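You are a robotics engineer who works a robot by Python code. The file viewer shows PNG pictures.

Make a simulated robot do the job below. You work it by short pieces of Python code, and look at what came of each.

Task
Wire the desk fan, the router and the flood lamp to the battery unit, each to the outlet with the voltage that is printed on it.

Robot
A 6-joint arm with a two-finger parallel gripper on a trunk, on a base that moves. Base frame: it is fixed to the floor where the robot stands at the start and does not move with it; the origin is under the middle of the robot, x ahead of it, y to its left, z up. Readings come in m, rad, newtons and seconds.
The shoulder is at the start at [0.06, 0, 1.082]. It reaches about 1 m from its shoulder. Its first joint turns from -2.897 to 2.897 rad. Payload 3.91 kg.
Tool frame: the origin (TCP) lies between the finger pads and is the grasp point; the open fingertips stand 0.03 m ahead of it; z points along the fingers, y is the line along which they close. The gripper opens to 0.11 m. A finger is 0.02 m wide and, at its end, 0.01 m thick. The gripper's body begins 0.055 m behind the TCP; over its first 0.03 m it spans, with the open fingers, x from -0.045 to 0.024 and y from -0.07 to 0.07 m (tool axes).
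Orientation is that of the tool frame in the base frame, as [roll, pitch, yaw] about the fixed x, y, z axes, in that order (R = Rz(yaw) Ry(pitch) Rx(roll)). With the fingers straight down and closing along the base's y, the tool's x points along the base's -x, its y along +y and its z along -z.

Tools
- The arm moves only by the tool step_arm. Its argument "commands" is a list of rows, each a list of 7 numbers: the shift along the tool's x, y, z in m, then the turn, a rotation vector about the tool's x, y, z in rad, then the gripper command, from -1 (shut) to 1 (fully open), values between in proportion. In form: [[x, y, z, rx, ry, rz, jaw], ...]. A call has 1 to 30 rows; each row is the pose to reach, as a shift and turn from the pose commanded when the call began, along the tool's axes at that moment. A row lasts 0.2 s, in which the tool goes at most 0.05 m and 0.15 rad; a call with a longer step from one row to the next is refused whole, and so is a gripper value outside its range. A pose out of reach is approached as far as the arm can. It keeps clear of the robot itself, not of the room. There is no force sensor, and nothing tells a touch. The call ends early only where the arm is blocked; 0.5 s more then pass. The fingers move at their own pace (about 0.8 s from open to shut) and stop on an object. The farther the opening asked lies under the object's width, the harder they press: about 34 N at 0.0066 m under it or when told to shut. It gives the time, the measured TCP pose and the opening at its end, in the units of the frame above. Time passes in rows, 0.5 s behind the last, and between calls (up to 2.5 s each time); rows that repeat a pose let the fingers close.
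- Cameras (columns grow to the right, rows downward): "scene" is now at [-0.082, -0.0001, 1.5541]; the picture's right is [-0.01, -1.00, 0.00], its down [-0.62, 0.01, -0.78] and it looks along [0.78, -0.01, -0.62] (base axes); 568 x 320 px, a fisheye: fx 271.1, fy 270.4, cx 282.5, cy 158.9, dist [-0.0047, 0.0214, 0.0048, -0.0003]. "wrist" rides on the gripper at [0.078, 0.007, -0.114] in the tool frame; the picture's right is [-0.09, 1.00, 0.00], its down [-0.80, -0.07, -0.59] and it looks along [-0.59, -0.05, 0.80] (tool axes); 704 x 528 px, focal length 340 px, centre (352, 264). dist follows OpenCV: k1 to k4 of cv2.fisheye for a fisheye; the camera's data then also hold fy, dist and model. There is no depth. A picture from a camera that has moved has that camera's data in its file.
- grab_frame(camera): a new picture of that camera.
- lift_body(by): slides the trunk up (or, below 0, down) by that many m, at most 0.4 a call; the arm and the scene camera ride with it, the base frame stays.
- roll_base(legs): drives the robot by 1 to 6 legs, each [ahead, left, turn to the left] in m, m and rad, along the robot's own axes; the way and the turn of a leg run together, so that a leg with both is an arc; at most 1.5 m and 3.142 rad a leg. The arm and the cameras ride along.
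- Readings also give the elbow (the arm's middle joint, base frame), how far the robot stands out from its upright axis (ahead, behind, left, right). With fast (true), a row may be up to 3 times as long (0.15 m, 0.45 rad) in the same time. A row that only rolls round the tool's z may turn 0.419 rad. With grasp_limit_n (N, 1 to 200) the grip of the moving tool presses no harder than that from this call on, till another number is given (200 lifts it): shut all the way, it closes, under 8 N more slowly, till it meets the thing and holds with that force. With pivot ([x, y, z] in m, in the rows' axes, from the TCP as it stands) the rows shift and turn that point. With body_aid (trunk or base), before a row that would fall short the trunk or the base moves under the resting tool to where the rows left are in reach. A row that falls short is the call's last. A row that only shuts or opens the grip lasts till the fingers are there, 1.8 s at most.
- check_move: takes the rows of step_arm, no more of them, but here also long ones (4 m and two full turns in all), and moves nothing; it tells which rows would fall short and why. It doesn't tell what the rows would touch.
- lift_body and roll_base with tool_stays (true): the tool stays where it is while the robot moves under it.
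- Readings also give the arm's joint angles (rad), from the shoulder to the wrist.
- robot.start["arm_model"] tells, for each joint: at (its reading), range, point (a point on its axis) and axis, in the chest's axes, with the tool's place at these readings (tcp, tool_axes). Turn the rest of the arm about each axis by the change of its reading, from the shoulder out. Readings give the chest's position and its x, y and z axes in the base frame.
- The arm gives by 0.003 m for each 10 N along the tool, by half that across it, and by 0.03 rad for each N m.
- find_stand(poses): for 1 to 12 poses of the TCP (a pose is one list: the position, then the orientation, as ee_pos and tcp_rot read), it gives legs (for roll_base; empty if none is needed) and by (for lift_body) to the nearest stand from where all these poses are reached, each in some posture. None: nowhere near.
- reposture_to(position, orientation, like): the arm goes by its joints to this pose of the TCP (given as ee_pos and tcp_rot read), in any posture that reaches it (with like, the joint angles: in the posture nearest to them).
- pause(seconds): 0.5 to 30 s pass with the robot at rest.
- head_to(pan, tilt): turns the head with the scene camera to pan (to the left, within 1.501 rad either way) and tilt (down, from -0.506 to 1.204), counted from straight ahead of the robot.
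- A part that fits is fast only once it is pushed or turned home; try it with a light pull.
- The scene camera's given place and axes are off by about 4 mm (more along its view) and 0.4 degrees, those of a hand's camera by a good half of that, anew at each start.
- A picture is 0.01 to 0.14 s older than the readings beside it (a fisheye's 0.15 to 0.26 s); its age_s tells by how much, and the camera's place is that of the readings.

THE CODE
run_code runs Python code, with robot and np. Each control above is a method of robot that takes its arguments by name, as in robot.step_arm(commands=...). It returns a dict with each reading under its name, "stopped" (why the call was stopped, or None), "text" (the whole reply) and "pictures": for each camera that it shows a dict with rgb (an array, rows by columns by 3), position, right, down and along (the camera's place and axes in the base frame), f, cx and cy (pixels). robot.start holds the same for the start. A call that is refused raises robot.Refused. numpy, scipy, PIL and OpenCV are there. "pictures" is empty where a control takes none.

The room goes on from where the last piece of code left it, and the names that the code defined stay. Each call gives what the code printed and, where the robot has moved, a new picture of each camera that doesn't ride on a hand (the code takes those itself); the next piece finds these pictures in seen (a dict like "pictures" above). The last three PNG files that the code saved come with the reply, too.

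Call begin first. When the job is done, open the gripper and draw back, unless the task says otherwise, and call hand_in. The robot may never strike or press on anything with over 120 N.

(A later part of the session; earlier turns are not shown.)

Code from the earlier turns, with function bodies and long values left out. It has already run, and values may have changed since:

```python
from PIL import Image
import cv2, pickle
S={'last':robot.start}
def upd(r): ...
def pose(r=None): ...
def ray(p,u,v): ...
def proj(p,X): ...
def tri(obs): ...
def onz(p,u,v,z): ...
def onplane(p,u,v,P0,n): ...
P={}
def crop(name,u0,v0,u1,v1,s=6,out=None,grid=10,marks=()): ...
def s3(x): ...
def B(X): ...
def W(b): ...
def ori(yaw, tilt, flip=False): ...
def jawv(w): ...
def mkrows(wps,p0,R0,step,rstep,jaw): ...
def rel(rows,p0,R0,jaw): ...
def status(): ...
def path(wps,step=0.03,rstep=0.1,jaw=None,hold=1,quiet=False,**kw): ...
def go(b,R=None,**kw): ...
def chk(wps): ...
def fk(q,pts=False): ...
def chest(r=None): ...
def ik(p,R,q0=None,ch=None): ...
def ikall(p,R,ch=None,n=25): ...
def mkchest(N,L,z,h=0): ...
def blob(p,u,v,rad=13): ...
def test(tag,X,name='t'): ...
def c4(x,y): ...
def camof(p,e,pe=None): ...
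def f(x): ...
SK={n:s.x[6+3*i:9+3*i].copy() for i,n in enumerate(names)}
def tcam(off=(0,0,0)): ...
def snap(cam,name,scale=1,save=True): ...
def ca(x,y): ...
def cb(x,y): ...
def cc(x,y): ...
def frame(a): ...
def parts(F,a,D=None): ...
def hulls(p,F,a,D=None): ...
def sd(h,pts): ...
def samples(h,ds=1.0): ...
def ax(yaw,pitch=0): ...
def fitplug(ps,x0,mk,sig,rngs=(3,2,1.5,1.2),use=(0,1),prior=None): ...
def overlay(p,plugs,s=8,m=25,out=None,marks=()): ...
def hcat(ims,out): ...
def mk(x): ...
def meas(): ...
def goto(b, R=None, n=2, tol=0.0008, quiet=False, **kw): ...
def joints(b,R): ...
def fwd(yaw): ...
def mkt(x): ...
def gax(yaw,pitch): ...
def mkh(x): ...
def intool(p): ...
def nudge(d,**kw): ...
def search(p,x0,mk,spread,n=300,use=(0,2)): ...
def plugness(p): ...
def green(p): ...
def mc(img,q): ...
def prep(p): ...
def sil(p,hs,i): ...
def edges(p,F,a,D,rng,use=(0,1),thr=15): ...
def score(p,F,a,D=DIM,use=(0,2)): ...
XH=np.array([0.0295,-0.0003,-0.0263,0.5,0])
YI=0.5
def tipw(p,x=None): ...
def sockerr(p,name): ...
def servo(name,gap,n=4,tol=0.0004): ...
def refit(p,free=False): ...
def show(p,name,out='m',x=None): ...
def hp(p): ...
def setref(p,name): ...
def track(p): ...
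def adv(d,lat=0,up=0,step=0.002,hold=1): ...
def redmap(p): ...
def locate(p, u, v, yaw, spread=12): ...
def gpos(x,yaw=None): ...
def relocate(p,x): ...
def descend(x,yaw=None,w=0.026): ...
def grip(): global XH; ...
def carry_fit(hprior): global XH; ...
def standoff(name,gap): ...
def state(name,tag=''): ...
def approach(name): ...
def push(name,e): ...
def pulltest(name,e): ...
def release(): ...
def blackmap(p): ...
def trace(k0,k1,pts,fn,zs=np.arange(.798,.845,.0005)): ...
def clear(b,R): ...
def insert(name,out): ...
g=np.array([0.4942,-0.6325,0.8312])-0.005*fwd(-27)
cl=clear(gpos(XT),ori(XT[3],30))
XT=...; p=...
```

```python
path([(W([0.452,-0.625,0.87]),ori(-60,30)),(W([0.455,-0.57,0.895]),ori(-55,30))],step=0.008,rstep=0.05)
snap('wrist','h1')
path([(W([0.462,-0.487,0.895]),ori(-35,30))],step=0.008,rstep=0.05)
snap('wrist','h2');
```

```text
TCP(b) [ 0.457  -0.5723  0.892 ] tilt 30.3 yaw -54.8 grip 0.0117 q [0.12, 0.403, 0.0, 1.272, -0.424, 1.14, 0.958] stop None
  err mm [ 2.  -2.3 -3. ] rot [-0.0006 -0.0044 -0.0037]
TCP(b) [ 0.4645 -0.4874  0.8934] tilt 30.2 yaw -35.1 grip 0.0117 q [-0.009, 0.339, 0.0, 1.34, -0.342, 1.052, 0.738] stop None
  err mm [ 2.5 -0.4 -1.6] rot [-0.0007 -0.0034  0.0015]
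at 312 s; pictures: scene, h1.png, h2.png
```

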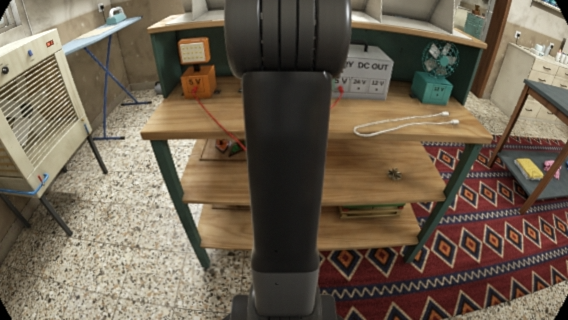

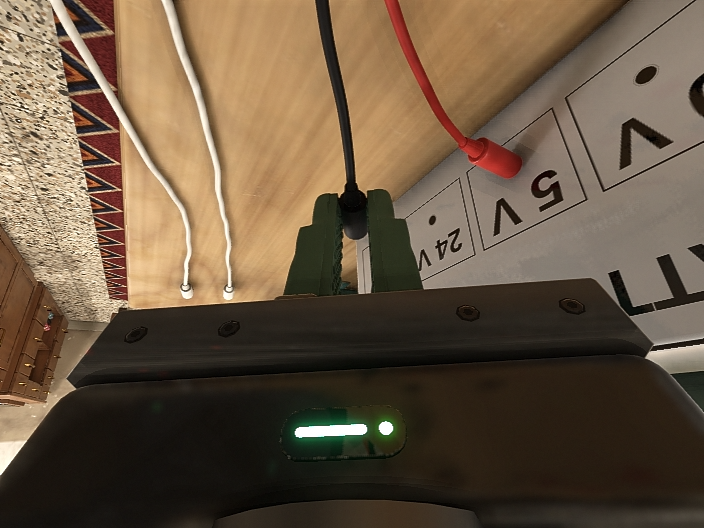

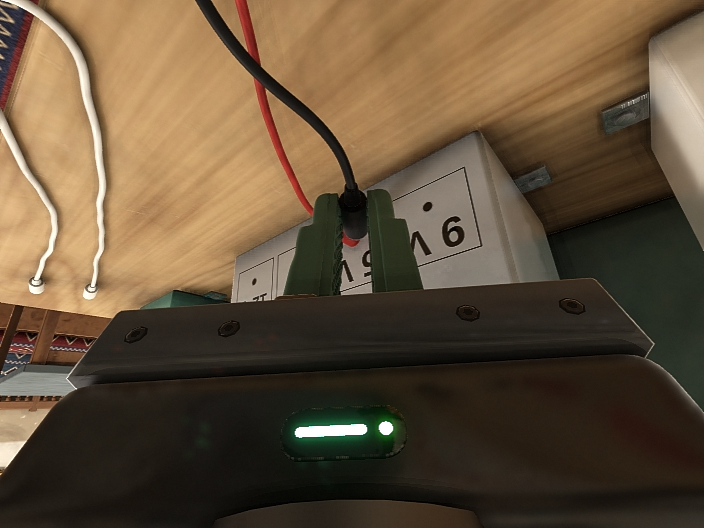

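```python
XH[3]=0
b,R=standoff('b9',0.033)
path([(W(b+[0,0,0.02]),R),(W(b-S['bias']),R)],step=0.008,rstep=0.05,hold=2)
p=carry_fit(-0.0265);Image.fromarray(p['rgb']).save('w6.png');show(p,'b9','g10');
```

```text
TCP(b) [ 0.4677 -0.4863  0.8615] tilt 30.3 yaw 0.5 grip 0.0117 q [0.115, 0.337, 0.0, 1.358, 0.073, 0.927, -0.143] stop None
  err mm [ 2.9 -1.2 -3.3] rot [ 0.0002 -0.0053 -0.0007]
free [ 0.0308 -0.0008 -0.0271 -0.5481 -0.3802] [0.0018 0.0001 0.0009 0.2719 1.0626] 0.05
held [ 0.0299 -0.0008 -0.0266 -0.6341 -0.5906] 0.064
at 316 s; pictures: scene, w6.png, g10.png
```

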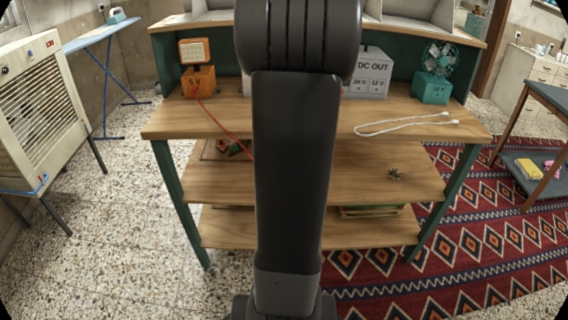

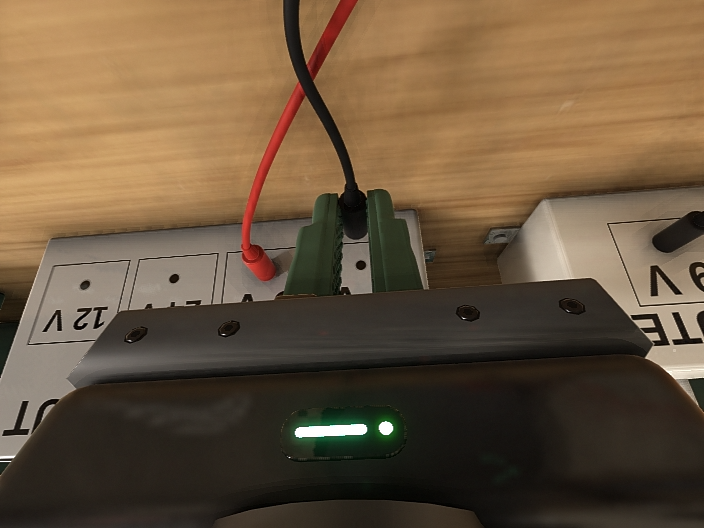

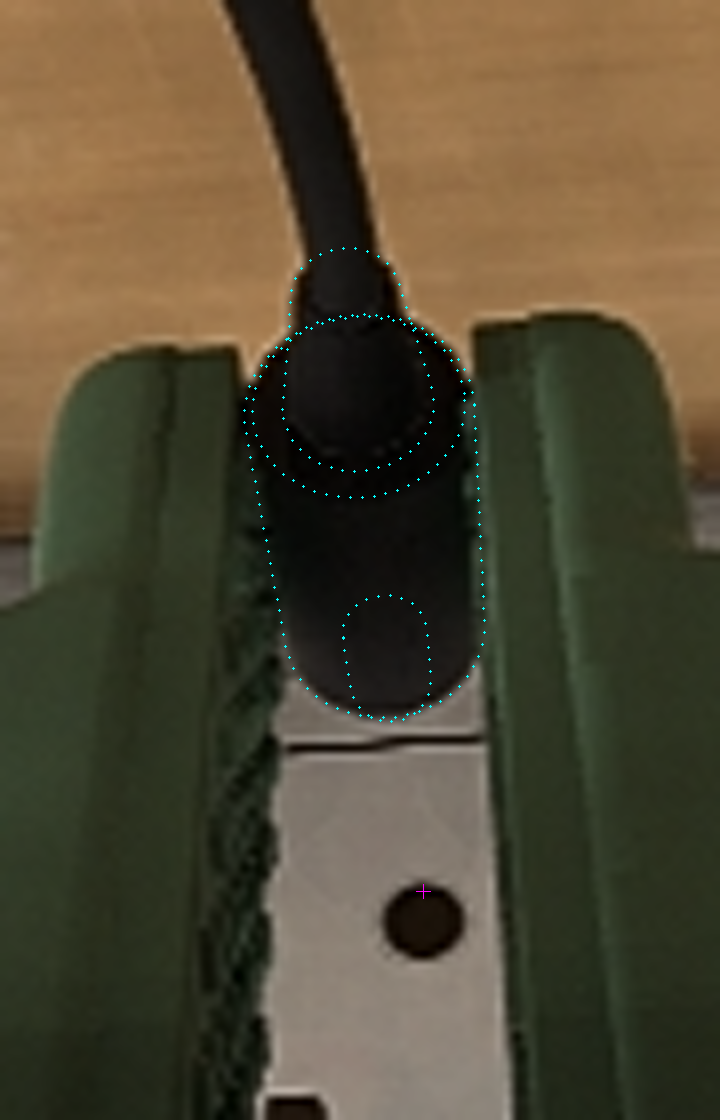

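```python
go(B(S['cmd'][0]),ori(YI+0.5,29.7),quiet=True)
p,e=insert('b9','g11')
```

```text
gap 33.1  lat 0.0  up 2.3 blob [359.8 265.1] [ 9.3 10.4] ang [-0.1 -0.6] sock [ 0.5399 -0.4858  0.8383]
gap 23.2  lat 0.2  up 0.4 blob [359.2 255.8] [ 9.6 10.6] ang [-0.2 -0.8] sock [ 0.54   -0.4872  0.8399]
gap 23.2  lat 0.2  up 0.4 blob [359.2 255.8] [ 9.6 10.6] ang [-0.2 -0.8] sock [ 0.54   -0.4872  0.8399]
gap 15.6  lat 0.4  up 0.7 blob [358.9 250.6] [ 9.9 11.1] ang [-0.3 -0.8] sock [ 0.54   -0.4875  0.8386]
gap 14.8  lat -1.0  up -0.9 blob [356.2 247.7] [ 9.9 11.1] ang [-0.2 -0.7] sock [ 0.54   -0.4863  0.8375]
ref pts 9146
 cmdgap 17.6 gap 14.8 lat -1.0 up -0.9 trk [ 0. -0. -0.] 0.0 | plug [ 29.9  -0.8 -26.6] [-0.5 -0.7] pitch -0.7 0.0117
 cmdgap 11.9 gap 9.0 lat -0.7 up -1.5 trk [-2.   0.2  1.1] 0.009 | plug [ 29.8  -0.8 -26.8] [-0.5 -1.1] pitch -0.8 0.0117
 cmdgap 7.8 gap 5.2 lat -0.4 up 0.5 trk [-0.5 -0.5  0.4] 0.009 | plug [ 29.7  -0.8 -26.7] [-0.4 -1.1] pitch -0.8 0.0117
 cmdgap 5.6 gap 2.0 lat 0.0 up 0.3 trk [-1.8 -1.4  1.7] 0.011 | plug [ 29.6  -0.8 -26.8] [-0.4 -1.3] pitch -0.7 0.0117
 cmdgap 1.6 gap -1.2 lat 0.2 up 0.3 trk [-0.4 -1.4  1.3] 0.013 | plug [ 29.5  -0.9 -26.8] [-0.6 -1.6] pitch -0.7 0.0117
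 cmdgap -0.9 gap -3.0 lat 0.2 up 0.1 trk [-1.   1.4  0.9] 0.014 | plug [ 29.5  -0.8 -26.7] [-0.5 -1.5] pitch -1.1 0.0117
 cmdgap -3.4 gap -4.9 lat 0.3 up 0.1 trk [-0.8 -0.9  0.7] 0.016 | plug [ 29.6  -0.8 -26.7] [-0.3 -1.4] pitch -1.3 0.0117
 cmdgap -5.9 gap -6.1 lat 0.3 up 0.3 trk [-1.4 -1.4  0.3] 0.017 | plug [ 29.6  -0.7 -26.7] [-0.3 -1.4] pitch -1.5 0.0117
 cmdgap -8.4 gap -9.5 lat 0.3 up 0.3 trk [-1.1 -1.5 -0.2] 0.017 | plug [ 29.8  -0.8 -26.8] [-0.3 -1.2] pitch -1.1 0.0117
 cmdgap -10.9 gap -9.8 lat 0.3 up 0.2 trk [-0.5 -1.1  1.1] 0.018 | plug [ 29.7  -0.7 -26.7] [-0.3 -1.1] pitch -1.5 0.0117
 cmdgap -13.4 gap -9.9 lat 0.3 up 0.2 trk [-0.5 -0.2  0.9] 0.019 | plug [ 29.7  -0.7 -26.7] [-0.1 -1.1] pitch -1.9 0.0117
stopped, lag 7.1
at 327 s; pictures: scene, g11.png
```

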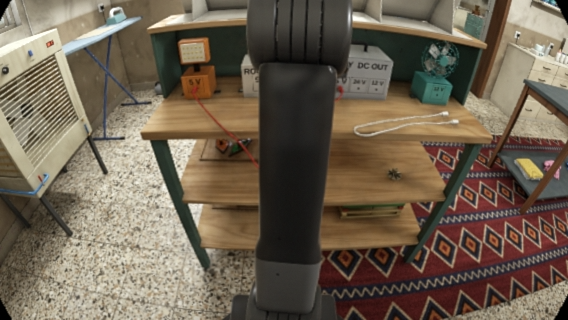

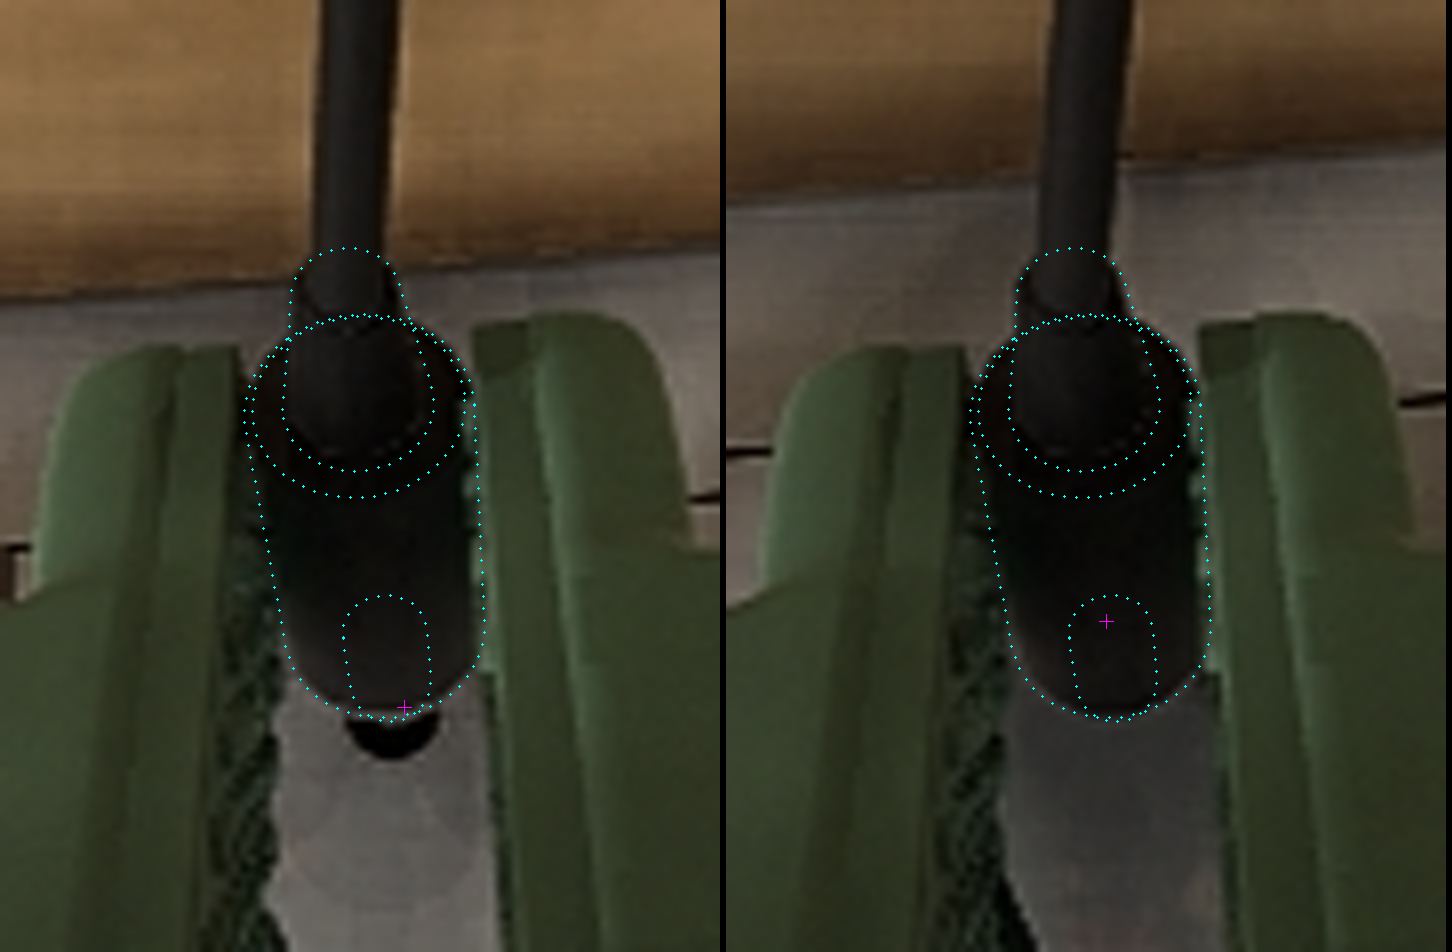

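```python
print(pulltest('b9',e));release()
go([0.41,-0.45,0.97],ori(0,5),jaw=1,step=0.03,hold=2)
snap('wrist','v3',2)
r=upd(robot.roll_base(legs=[[0,-0.36,0]]));S['cmd']=None;S['bias']=np.zeros(3);print(r['text']);print(B(chest()[0]))
snap('wrist','v4',2);
```

```text
relax cmdgap -6.3 gap -10.3 lat 0.5 up 0.4 trk [-0.6 -2.1  1.2] 0.017 | plug [ 29.8  -0.5 -26.7] [ 0.3 -0.9] pitch -0.8 0.0117
pull cmdgap -5.0 gap -9.8 lat 0.3 up 0.1 trk [-0.9 -0.3  0.6] 0.017 | plug [ 29.8  -0.6 -26.7] [ 0.  -0.9] pitch -0.4 0.0117
press cmdgap -10.5 gap -9.9 lat 0.3 up 0.3 trk [-0.1 -1.3  0.3] 0.018 | plug [ 29.8  -0.6 -26.7] [ 0.  -0.9] pitch -1.1 0.0117
rest cmdgap -7.0 gap -10.1 lat 0.4 up 0.3 trk [-0.7 -0.4  1.9] 0.018 | plug [ 29.8  -0.6 -26.7] [-0. -1.] pitch -0.9 0.0117
8.207107560158182e-05
TCP(b) [ 0.4138 -0.4516  0.9687] tilt 5.2 yaw -0.3 grip 0.11 q [0.033, 0.365, 0.0, 0.963, 0.002, 1.726, -0.021] stop None
  err mm [ 3.8 -1.6 -1.3] rot [ 0.003  -0.0027  0.0044]
time: 336.8
ee_pos: [0.6254, -0.6559, 0.9689]
tcp_rot: [-3.139, 0.091, -2.856]
grip_width: 0.11
joint angles: [0.026, 0.374, 0.0, 0.958, 0.0, 1.728, -0.016]
elbow: [0.2483, -0.6905, 1.131]
trunk travel left (down, up): [-0.128, 0.412]
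robot x, y, heading: [0.0871, -0.7365, 0.298]
stands out: [0.58, 0.282, 0.28, 0.28]
chest position: [0.0801, -0.7398, 0.7133]
chest axes: [[0.9566, 0.2914, 0.0074], [-0.2914, 0.9566, -0.0005], [-0.0072, -0.0017, 1.0]]
head pan, tilt: [-0.002, 0.698]
[-0.1311 -0.7325  0.7133]
at 337 s; pictures: scene, v3.png, v4.png
```

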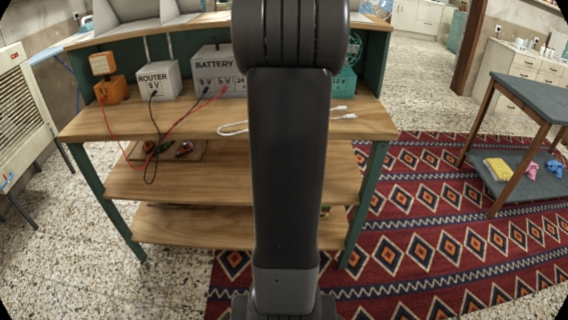

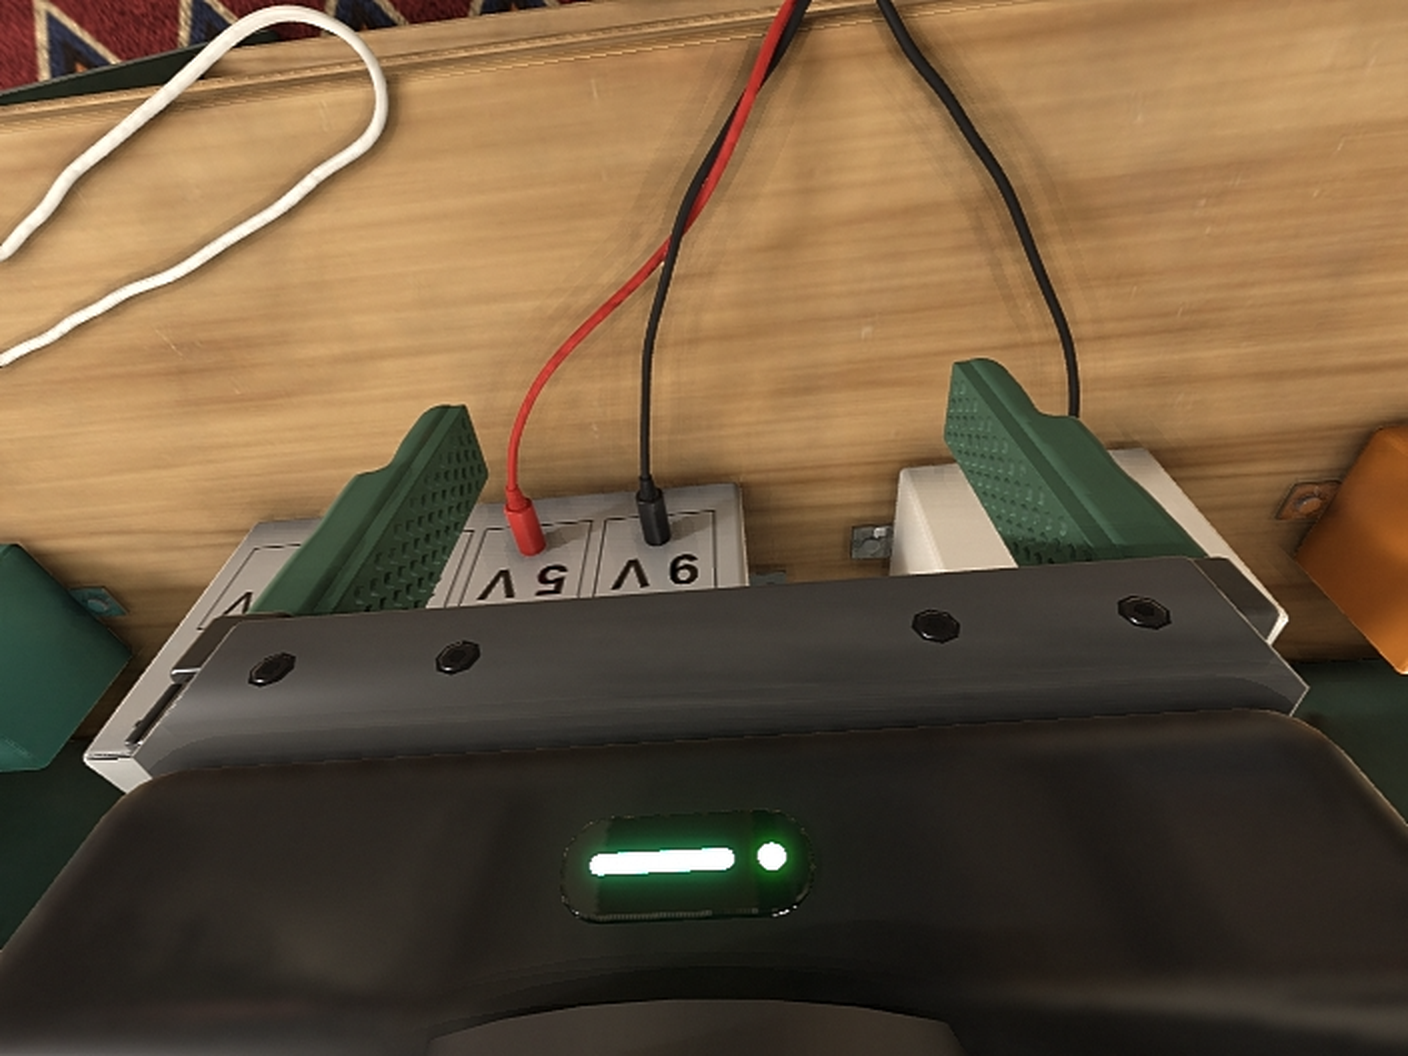

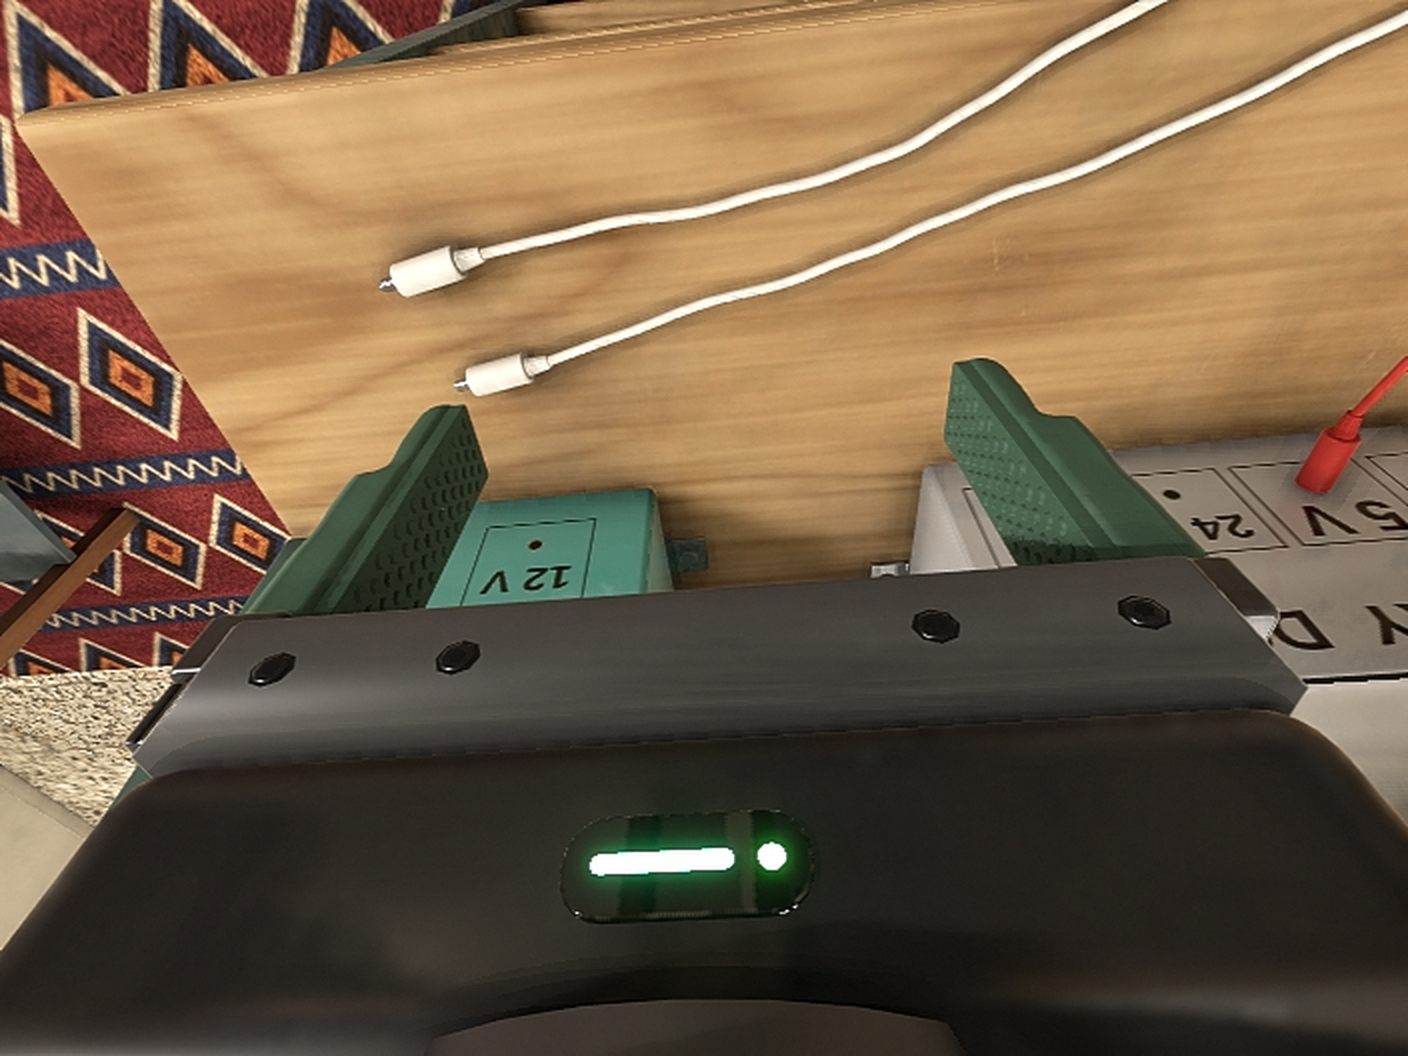

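```python
obs={n:[] for n in ('fan','b12','b24')}
def vis(p,uv):
    u,v=uv
    if not(15<u<690 and 15<v<265):return False
    return not green(p)[int(v)-7:int(v)+8,int(u)-7:int(u)+8].any()
for i,(b,R) in enumerate([([0.46,-0.89,0.90],ori(0,28)),([0.46,-0.78,0.90],ori(0,28)),([0.46,-0.83,0.90],ori(-25,30)),([0.46,-0.93,0.90],ori(20,30)),([0.46,-0.68,0.90],ori(0,28)),([0.46,-0.72,0.90],ori(25,30)),([0.46,-0.63,0.90],ori(-22,30))]):
    go(b,R,hold=2,quiet=True);p=snap('wrist','e%d'%i,save=False)
    for n in obs:
        uv=proj(p,SK[n]);u,v=uv
        infinger=(140<u<250 and v>195) or (468<u<580 and v>172)
        if 15<u<690 and 15<v<275 and not infinger:
            a,b_,ev=blob(p,u,v,10);obs[n].append((p,a,b_));print(i,n,(np.array([a,b_])-uv).round(1),ev.round(1))
for n in obs:
    X,res=tri(obs[n]);print(n,B(X),B(SK[n]),np.array(res).tolist())
```

```text
0 fan [ 1.2 -1.3] [7.3 8.7]
1 b24 [ 0.8 -0.1] [ 7.5 11.3]
2 fan [ 0.5 -1.3] [5.8 8.2]
3 fan [ 2.  -1.2] [7.1 8.6]
3 b12 [ 0.9 -0.5] [4.5 7.9]
3 b24 [ 1.3 -0.3] [4.2 8. ]
4 fan [0.8 0.2] [5.9 9.5]
4 b12 [2.1 0.1] [7.8 9.2]
4 b24 [2.7 0. ] [7.9 9.8]
5 b12 [-0.6 -0.2] [6.9 8.9]
5 b24 [-0.2 -0.2] [5.9 8.4]
6 b12 [ 1.4 -0.5] [7. 9.]
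6 b24 [ 2.4 -0.9] [ 8.3 10.6]
fan [ 0.5432 -0.897   0.8375] [ 0.5441 -0.8981  0.8377] [[0.2, 0.3], [0.1, 0.3], [-0.2, 0.5], [-0.3, -1.0]]
b12 [ 0.5412 -0.6664  0.8377] [ 0.5408 -0.6673  0.8381] [[-0.8, 0.4], [-0.9, -0.4], [1.4, 0.2], [-0.1, -0.1]]
b24 [ 0.541  -0.6059  0.8375] [ 0.5404 -0.6073  0.8379] [[0.7, -0.2], [-1.0, 0.2], [-0.9, -0.3], [1.2, 0.2], [-0.2, 0.1]]
at 351 s; pictures: scene
```

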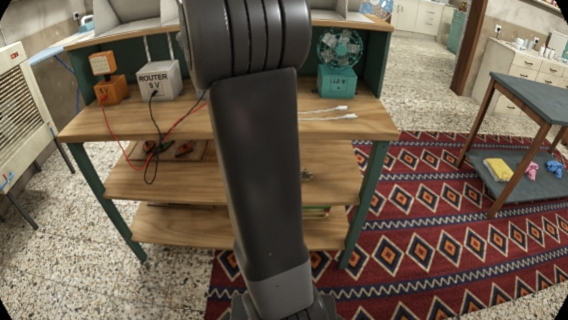

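```python
SK['fan']=W([0.5435,-0.8973,0.8376]);SK['b12']=W([0.541,-0.6667,0.8378])
S['col']='white'
XB=locate(P['v4'],212,136,-80,12);XA=locate(P['v4'],248,187,-78,12)
for x in (XB,XA):
    print(clear(gpos(x),ori(x[3],30)));joints(gpos(x),ori(x[3],30))
go([0.42,-0.80,0.93],ori(-40,30),quiet=True)
go(gpos(XB)+[0,0.01,0.04],ori(XB[3],30),jaw=jawv(0.05),hold=3)
p=snap('wrist','h1',1.5);XB=relocate(p,XB)
hcat([overlay(P['v4'],[mkt(XB),mkt(XA)],s=6,m=10),overlay(p,[mkt(XB)],s=10,m=15)],'g12')
```

```text
plug [  0.4269  -0.9272   0.8047 -78.5487  -0.0214] [0.0002 0.0002 0.0003 0.3266 0.4948] 0.031
plug [  0.4739  -0.9123   0.8047 -79.5129   0.0004] [0.0002 0.0002 0.0003 0.4679 0.4968] 0.044
({}, 'wristN 0.402')
q [ 0.04  0.44  0.    1.42 -0.55  1.21  1.52] e 0.0000 elbow [ 0.063 -0.736  1.125] wrist [ 0.402 -0.801  1.009] j6 hub [ 0.402 -0.801  1.009]
({'fan': np.float64(9.9)}, 'wristN 0.451')
q [ 0.01  0.54  0.    1.27 -0.54  1.28  1.54] e 0.0000 elbow [ 0.105 -0.731  1.109] wrist [ 0.451 -0.785  1.009] j6 hub [ 0.451 -0.785  1.009]
TCP(b) [ 0.4228 -0.8889  0.8729] tilt 29.9 yaw -78.6 grip 0.0503 q [0.012, 0.405, 0.0, 1.346, -0.529, 1.321, 1.482] stop None
  err mm [0.7 2.2 1.7] rot [-0.0003  0.0026  0.0006]
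plug [  0.4263  -0.925    0.8046 -78.7587  -0.1679] 0.043
at 354 s; pictures: scene, h1.png, g12.png
```

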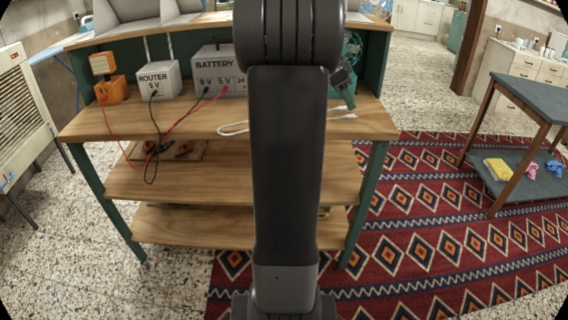

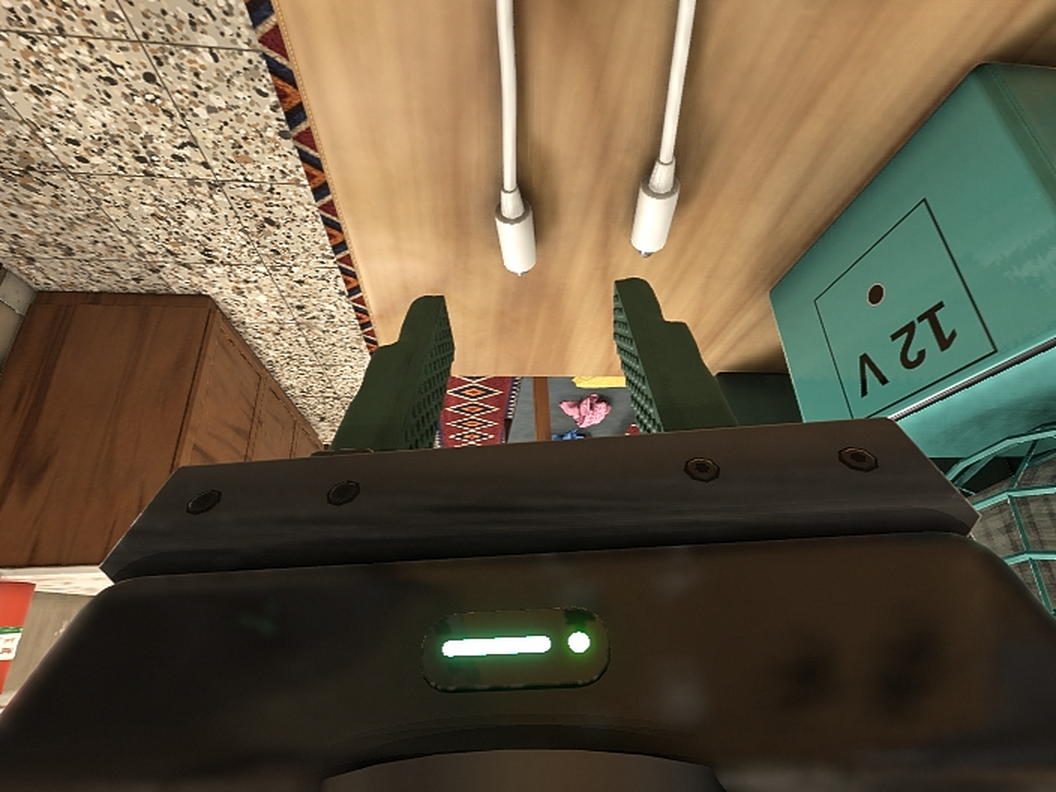

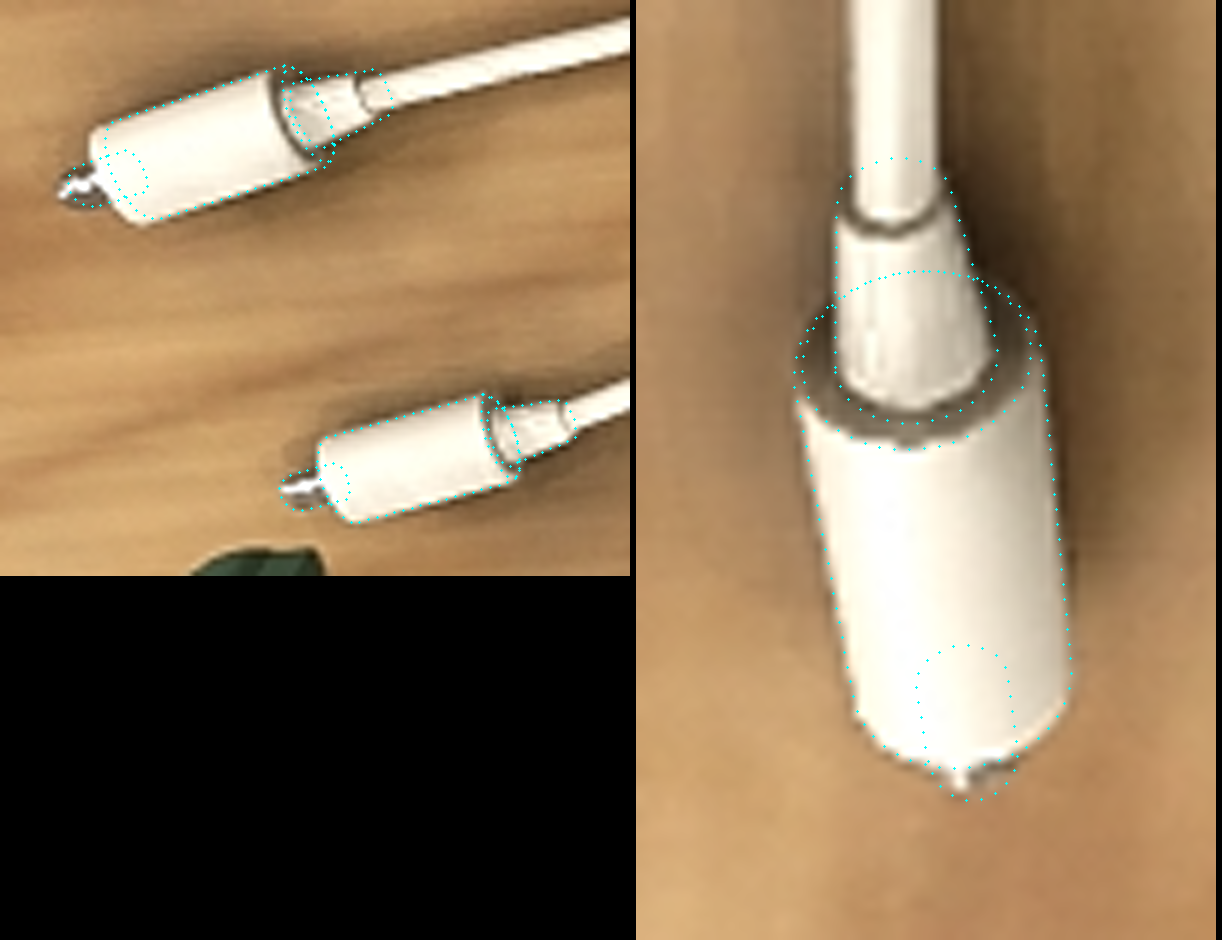

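```python
p,XB=descend(XB);im0=overlay(p,[mkt(XB)],s=10,m=15)
hcat([im0,grip()],'g13')
```

```text
at [ 0.4211 -0.8985  0.8473] err [-0.5  0.4  0.1] bias [-1.3  0.3  0.2] grip 0.0265 q [0.033, 0.422, 0.0, 1.4, -0.539, 1.253, 1.511]
plug [  0.4256  -0.9274   0.8048 -78.7766  -0.2521] 0.047
at [ 0.4208 -0.9014  0.8353] err [-0.1 -0.1  0.1] bias [-1.5  2.2  0.7] grip 0.0265 q [0.04, 0.431, 0.0, 1.424, -0.546, 1.22, 1.522]
at [ 0.4206 -0.9019  0.8313] err [-0.3 -0.6  0.1] bias [-1.5  2.2  0.7] grip 0.0265 q [0.042, 0.433, 0.0, 1.433, -0.548, 1.211, 1.527]
plug [  0.4252  -0.926    0.8049 -78.4067   0.2178] 0.047
fwd 24.8 lat -0.2 h -26.6
held [ 0.0255 -0.0006 -0.0269  0.3769  0.2109] 0.079 grip 0.0114 h -0.027083568470335773
at 361 s; pictures: scene, g13.png
```

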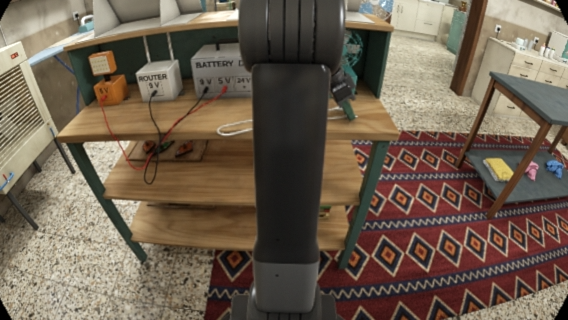

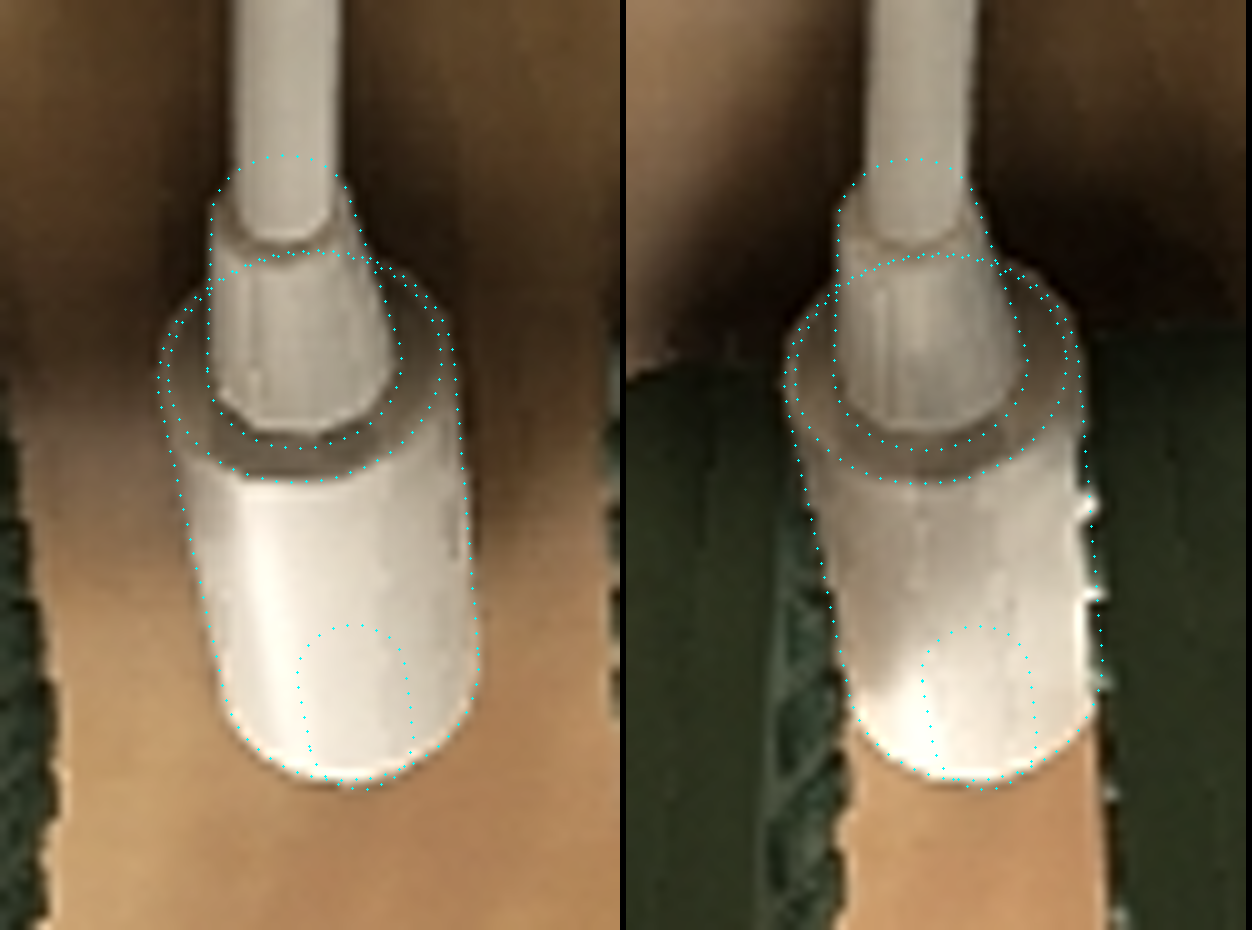

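```python
path([(W([0.425,-0.895,0.87]),ori(-78,30)),(W([0.445,-0.80,0.885]),ori(-55,30))],step=0.008,rstep=0.05)
snap('wrist','h1',save=False);snap('scene','s5',save=False)
path([(W([0.455,-0.73,0.885]),ori(-30,30))],step=0.008,rstep=0.05)
snap('wrist','h2',save=False);snap('scene','s6',save=False)
Image.fromarray(np.vstack([np.hstack([P[k]['rgb'][:310] for k in('h1','h2')]),np.hstack([cv2.resize(P[k]['rgb'][60:215,140:492],None,fx=2,fy=2) for k in('s5','s6')])])).save('d5.png')
```

```text
TCP(b) [ 0.4468 -0.7976  0.8844] tilt 30.1 yaw -55.1 grip 0.0114 q [-0.152, 0.358, 0.0, 1.374, -0.501, 1.22, 1.253] stop None
  err mm [ 1.8  2.4 -0.6] rot [ 0.0014 -0.0014  0.0014]
TCP(b) [ 0.4555 -0.7295  0.8836] tilt 29.9 yaw -30.2 grip 0.0114 q [-0.246, 0.318, 0.0, 1.407, -0.407, 1.073, 0.916] stop None
  err mm [ 0.5  0.5 -1.4] rot [0.0004 0.0016 0.0035]
at 368 s; pictures: scene, d5.png
```

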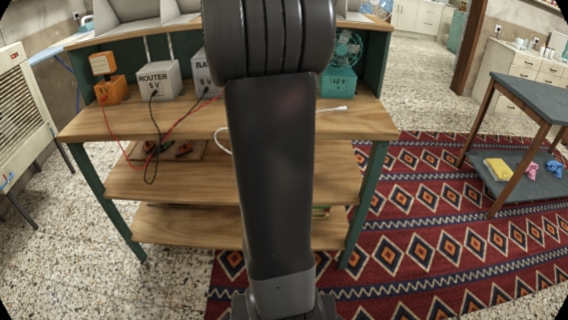

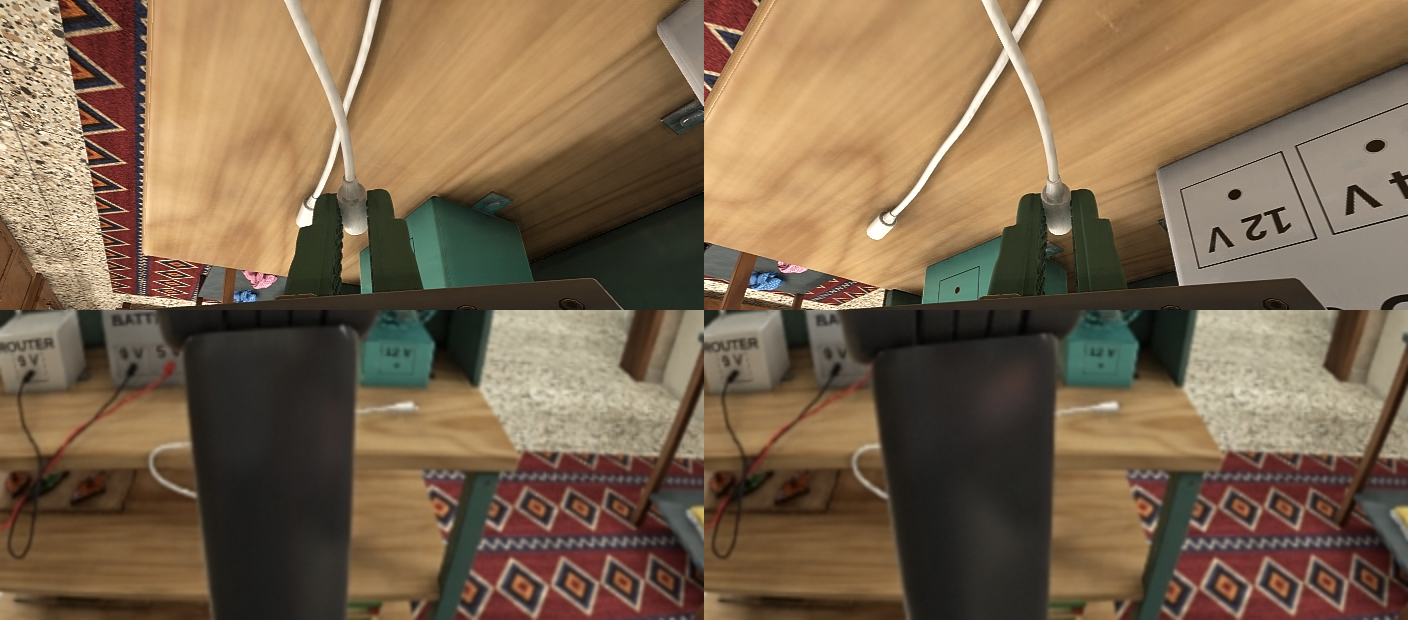

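```python
XH[4]=0
b,R=standoff('b12',0.033)
path([(W(b+[0,0,0.015]),R),(W(b-S['bias']),R)],step=0.008,rstep=0.05,hold=2)
p=carry_fit(-0.0267);Image.fromarray(p['rgb']).save('w7.png');show(p,'b12','g14');
```

```text
TCP(b) [ 0.4737 -0.6674  0.864 ] tilt 30.0 yaw -0.1 grip 0.0114 q [-0.274, 0.337, 0.0, 1.403, -0.171, 0.908, 0.358] stop None
  err mm [-1.   1.3  0.1] rot [-0.0003 -0.0004  0.0057]
free [ 0.0229 -0.0006 -0.0254 -0.4048  0.4537] [0.0014 0.0002 0.0007 0.3545 1.1388] 0.038
held [ 0.0251 -0.0007 -0.0266 -0.2076  0.2359] 0.076
at 371 s; pictures: scene, w7.png, g14.png
```

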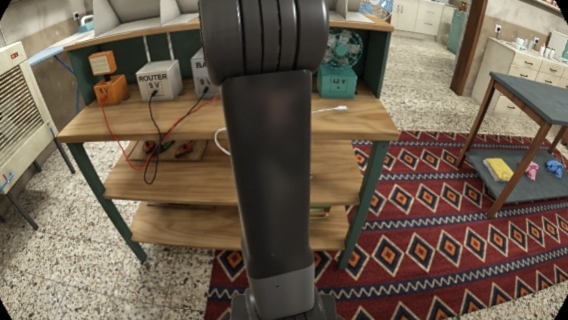

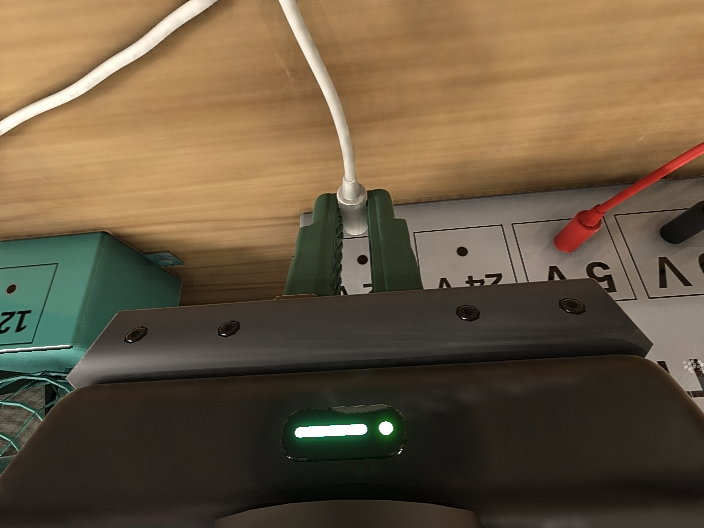

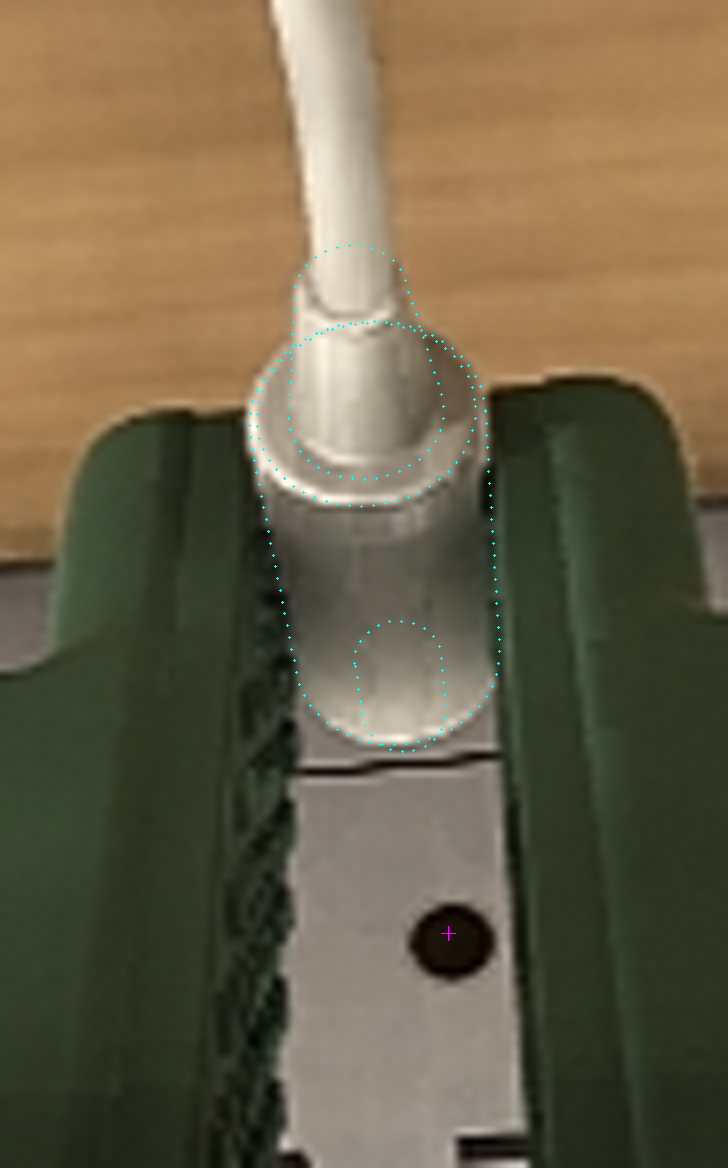

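```python
go(B(S['cmd'][0]),ori(YI+0.3,30),quiet=True)
p,e=insert('b12','g15')
```

```text
gap 32.7  lat 0.3  up 0.3 blob [360.5 258.6] [ 9.6 10.5] ang [-0.3  0.4] sock [ 0.541  -0.6667  0.8377]
gap 22.7  lat -0.6  up 0.6 blob [358.1 252.3] [ 9.8 10.9] ang [-0.4  0.4] sock [ 0.541  -0.6676  0.8386]
gap 22.7  lat -0.6  up 0.6 blob [358.1 252.3] [ 9.8 10.9] ang [-0.4  0.4] sock [ 0.541  -0.6676  0.8386]
gap 15.4  lat 0.7  up 0.6 blob [359.5 246.6] [10.1 11.5] ang [-0.2  0.4] sock [ 0.541  -0.6659  0.8382]
gap 14.9  lat -0.1  up -0.2 blob [358. 245.] [10.2 11.4] ang [-0.3  0.3] sock [ 0.541  -0.6669  0.8372]
ref pts 10310
 cmdgap 14.4 gap 14.9 lat -0.1 up -0.2 trk [ 0.  0. -0.] 0.0 | plug [ 24.9  -0.8 -26.5] [-0.4  0.8] pitch 0.3 0.0114
 cmdgap 8.5 gap 9.4 lat 0.2 up -0.9 trk [ 0.6 -0.2 -0.1] 0.008 | plug [ 25.   -0.6 -26.4] [-0.2  1.7] pitch 0.5 0.0114
 cmdgap 4.1 gap 5.1 lat 0.6 up 0.0 trk [ 1.3 -1.1 -0.2] 0.01 | plug [ 24.9  -0.7 -26.5] [-0.1  0.5] pitch 0.4 0.0114
 cmdgap 2.1 gap 3.1 lat 0.5 up -0.5 trk [ 0.7 -0.1  0.6] 0.012 | plug [ 24.7  -0.6 -26.4] [-0.1  0.4] pitch 0.3 0.0114
 cmdgap -1.9 gap -1.0 lat 0.2 up -0.6 trk [-0.3  0.   0.8] 0.016 | plug [ 24.9  -0.7 -26.5] [-0.   0.3] pitch 0.4 0.0114
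 cmdgap -4.4 gap -2.2 lat 0.2 up -0.5 trk [0.8 0.  0.5] 0.016 | plug [ 24.9  -0.7 -26.5] [-0.2  0.6] pitch 0.1 0.0114
 cmdgap -6.9 gap -3.9 lat 0.2 up -0.7 trk [1.  0.1 0.3] 0.018 | plug [ 24.9  -0.7 -26.5] [-0.   0.1] pitch -0.1 0.0114
 cmdgap -9.4 gap -5.2 lat 0.2 up -0.7 trk [0.7 0.4 0.7] 0.021 | plug [ 24.9  -0.7 -26.4] [-0.2  1.1] pitch -0.2 0.0114
 cmdgap -11.9 gap -9.3 lat 0.2 up -0.6 trk [ 1.  -0.6 -0.4] 0.021 | plug [ 24.8  -0.7 -26.4] [-0.4  1.5] pitch 0.0 0.0114
 cmdgap -14.4 gap -9.1 lat 0.2 up -0.7 trk [1.  0.  0.7] 0.022 | plug [ 24.9  -0.7 -26.4] [-0.2  1.6] pitch -0.6 0.0114
 cmdgap -16.9 gap -9.3 lat 0.3 up -0.7 trk [ 1.1 -0.6  0.2] 0.021 | plug [ 24.6  -0.7 -26.3] [-0.3  1. ] pitch -0.8 0.0114
stopped, lag 6.6
at 382 s; pictures: scene, g15.png
```

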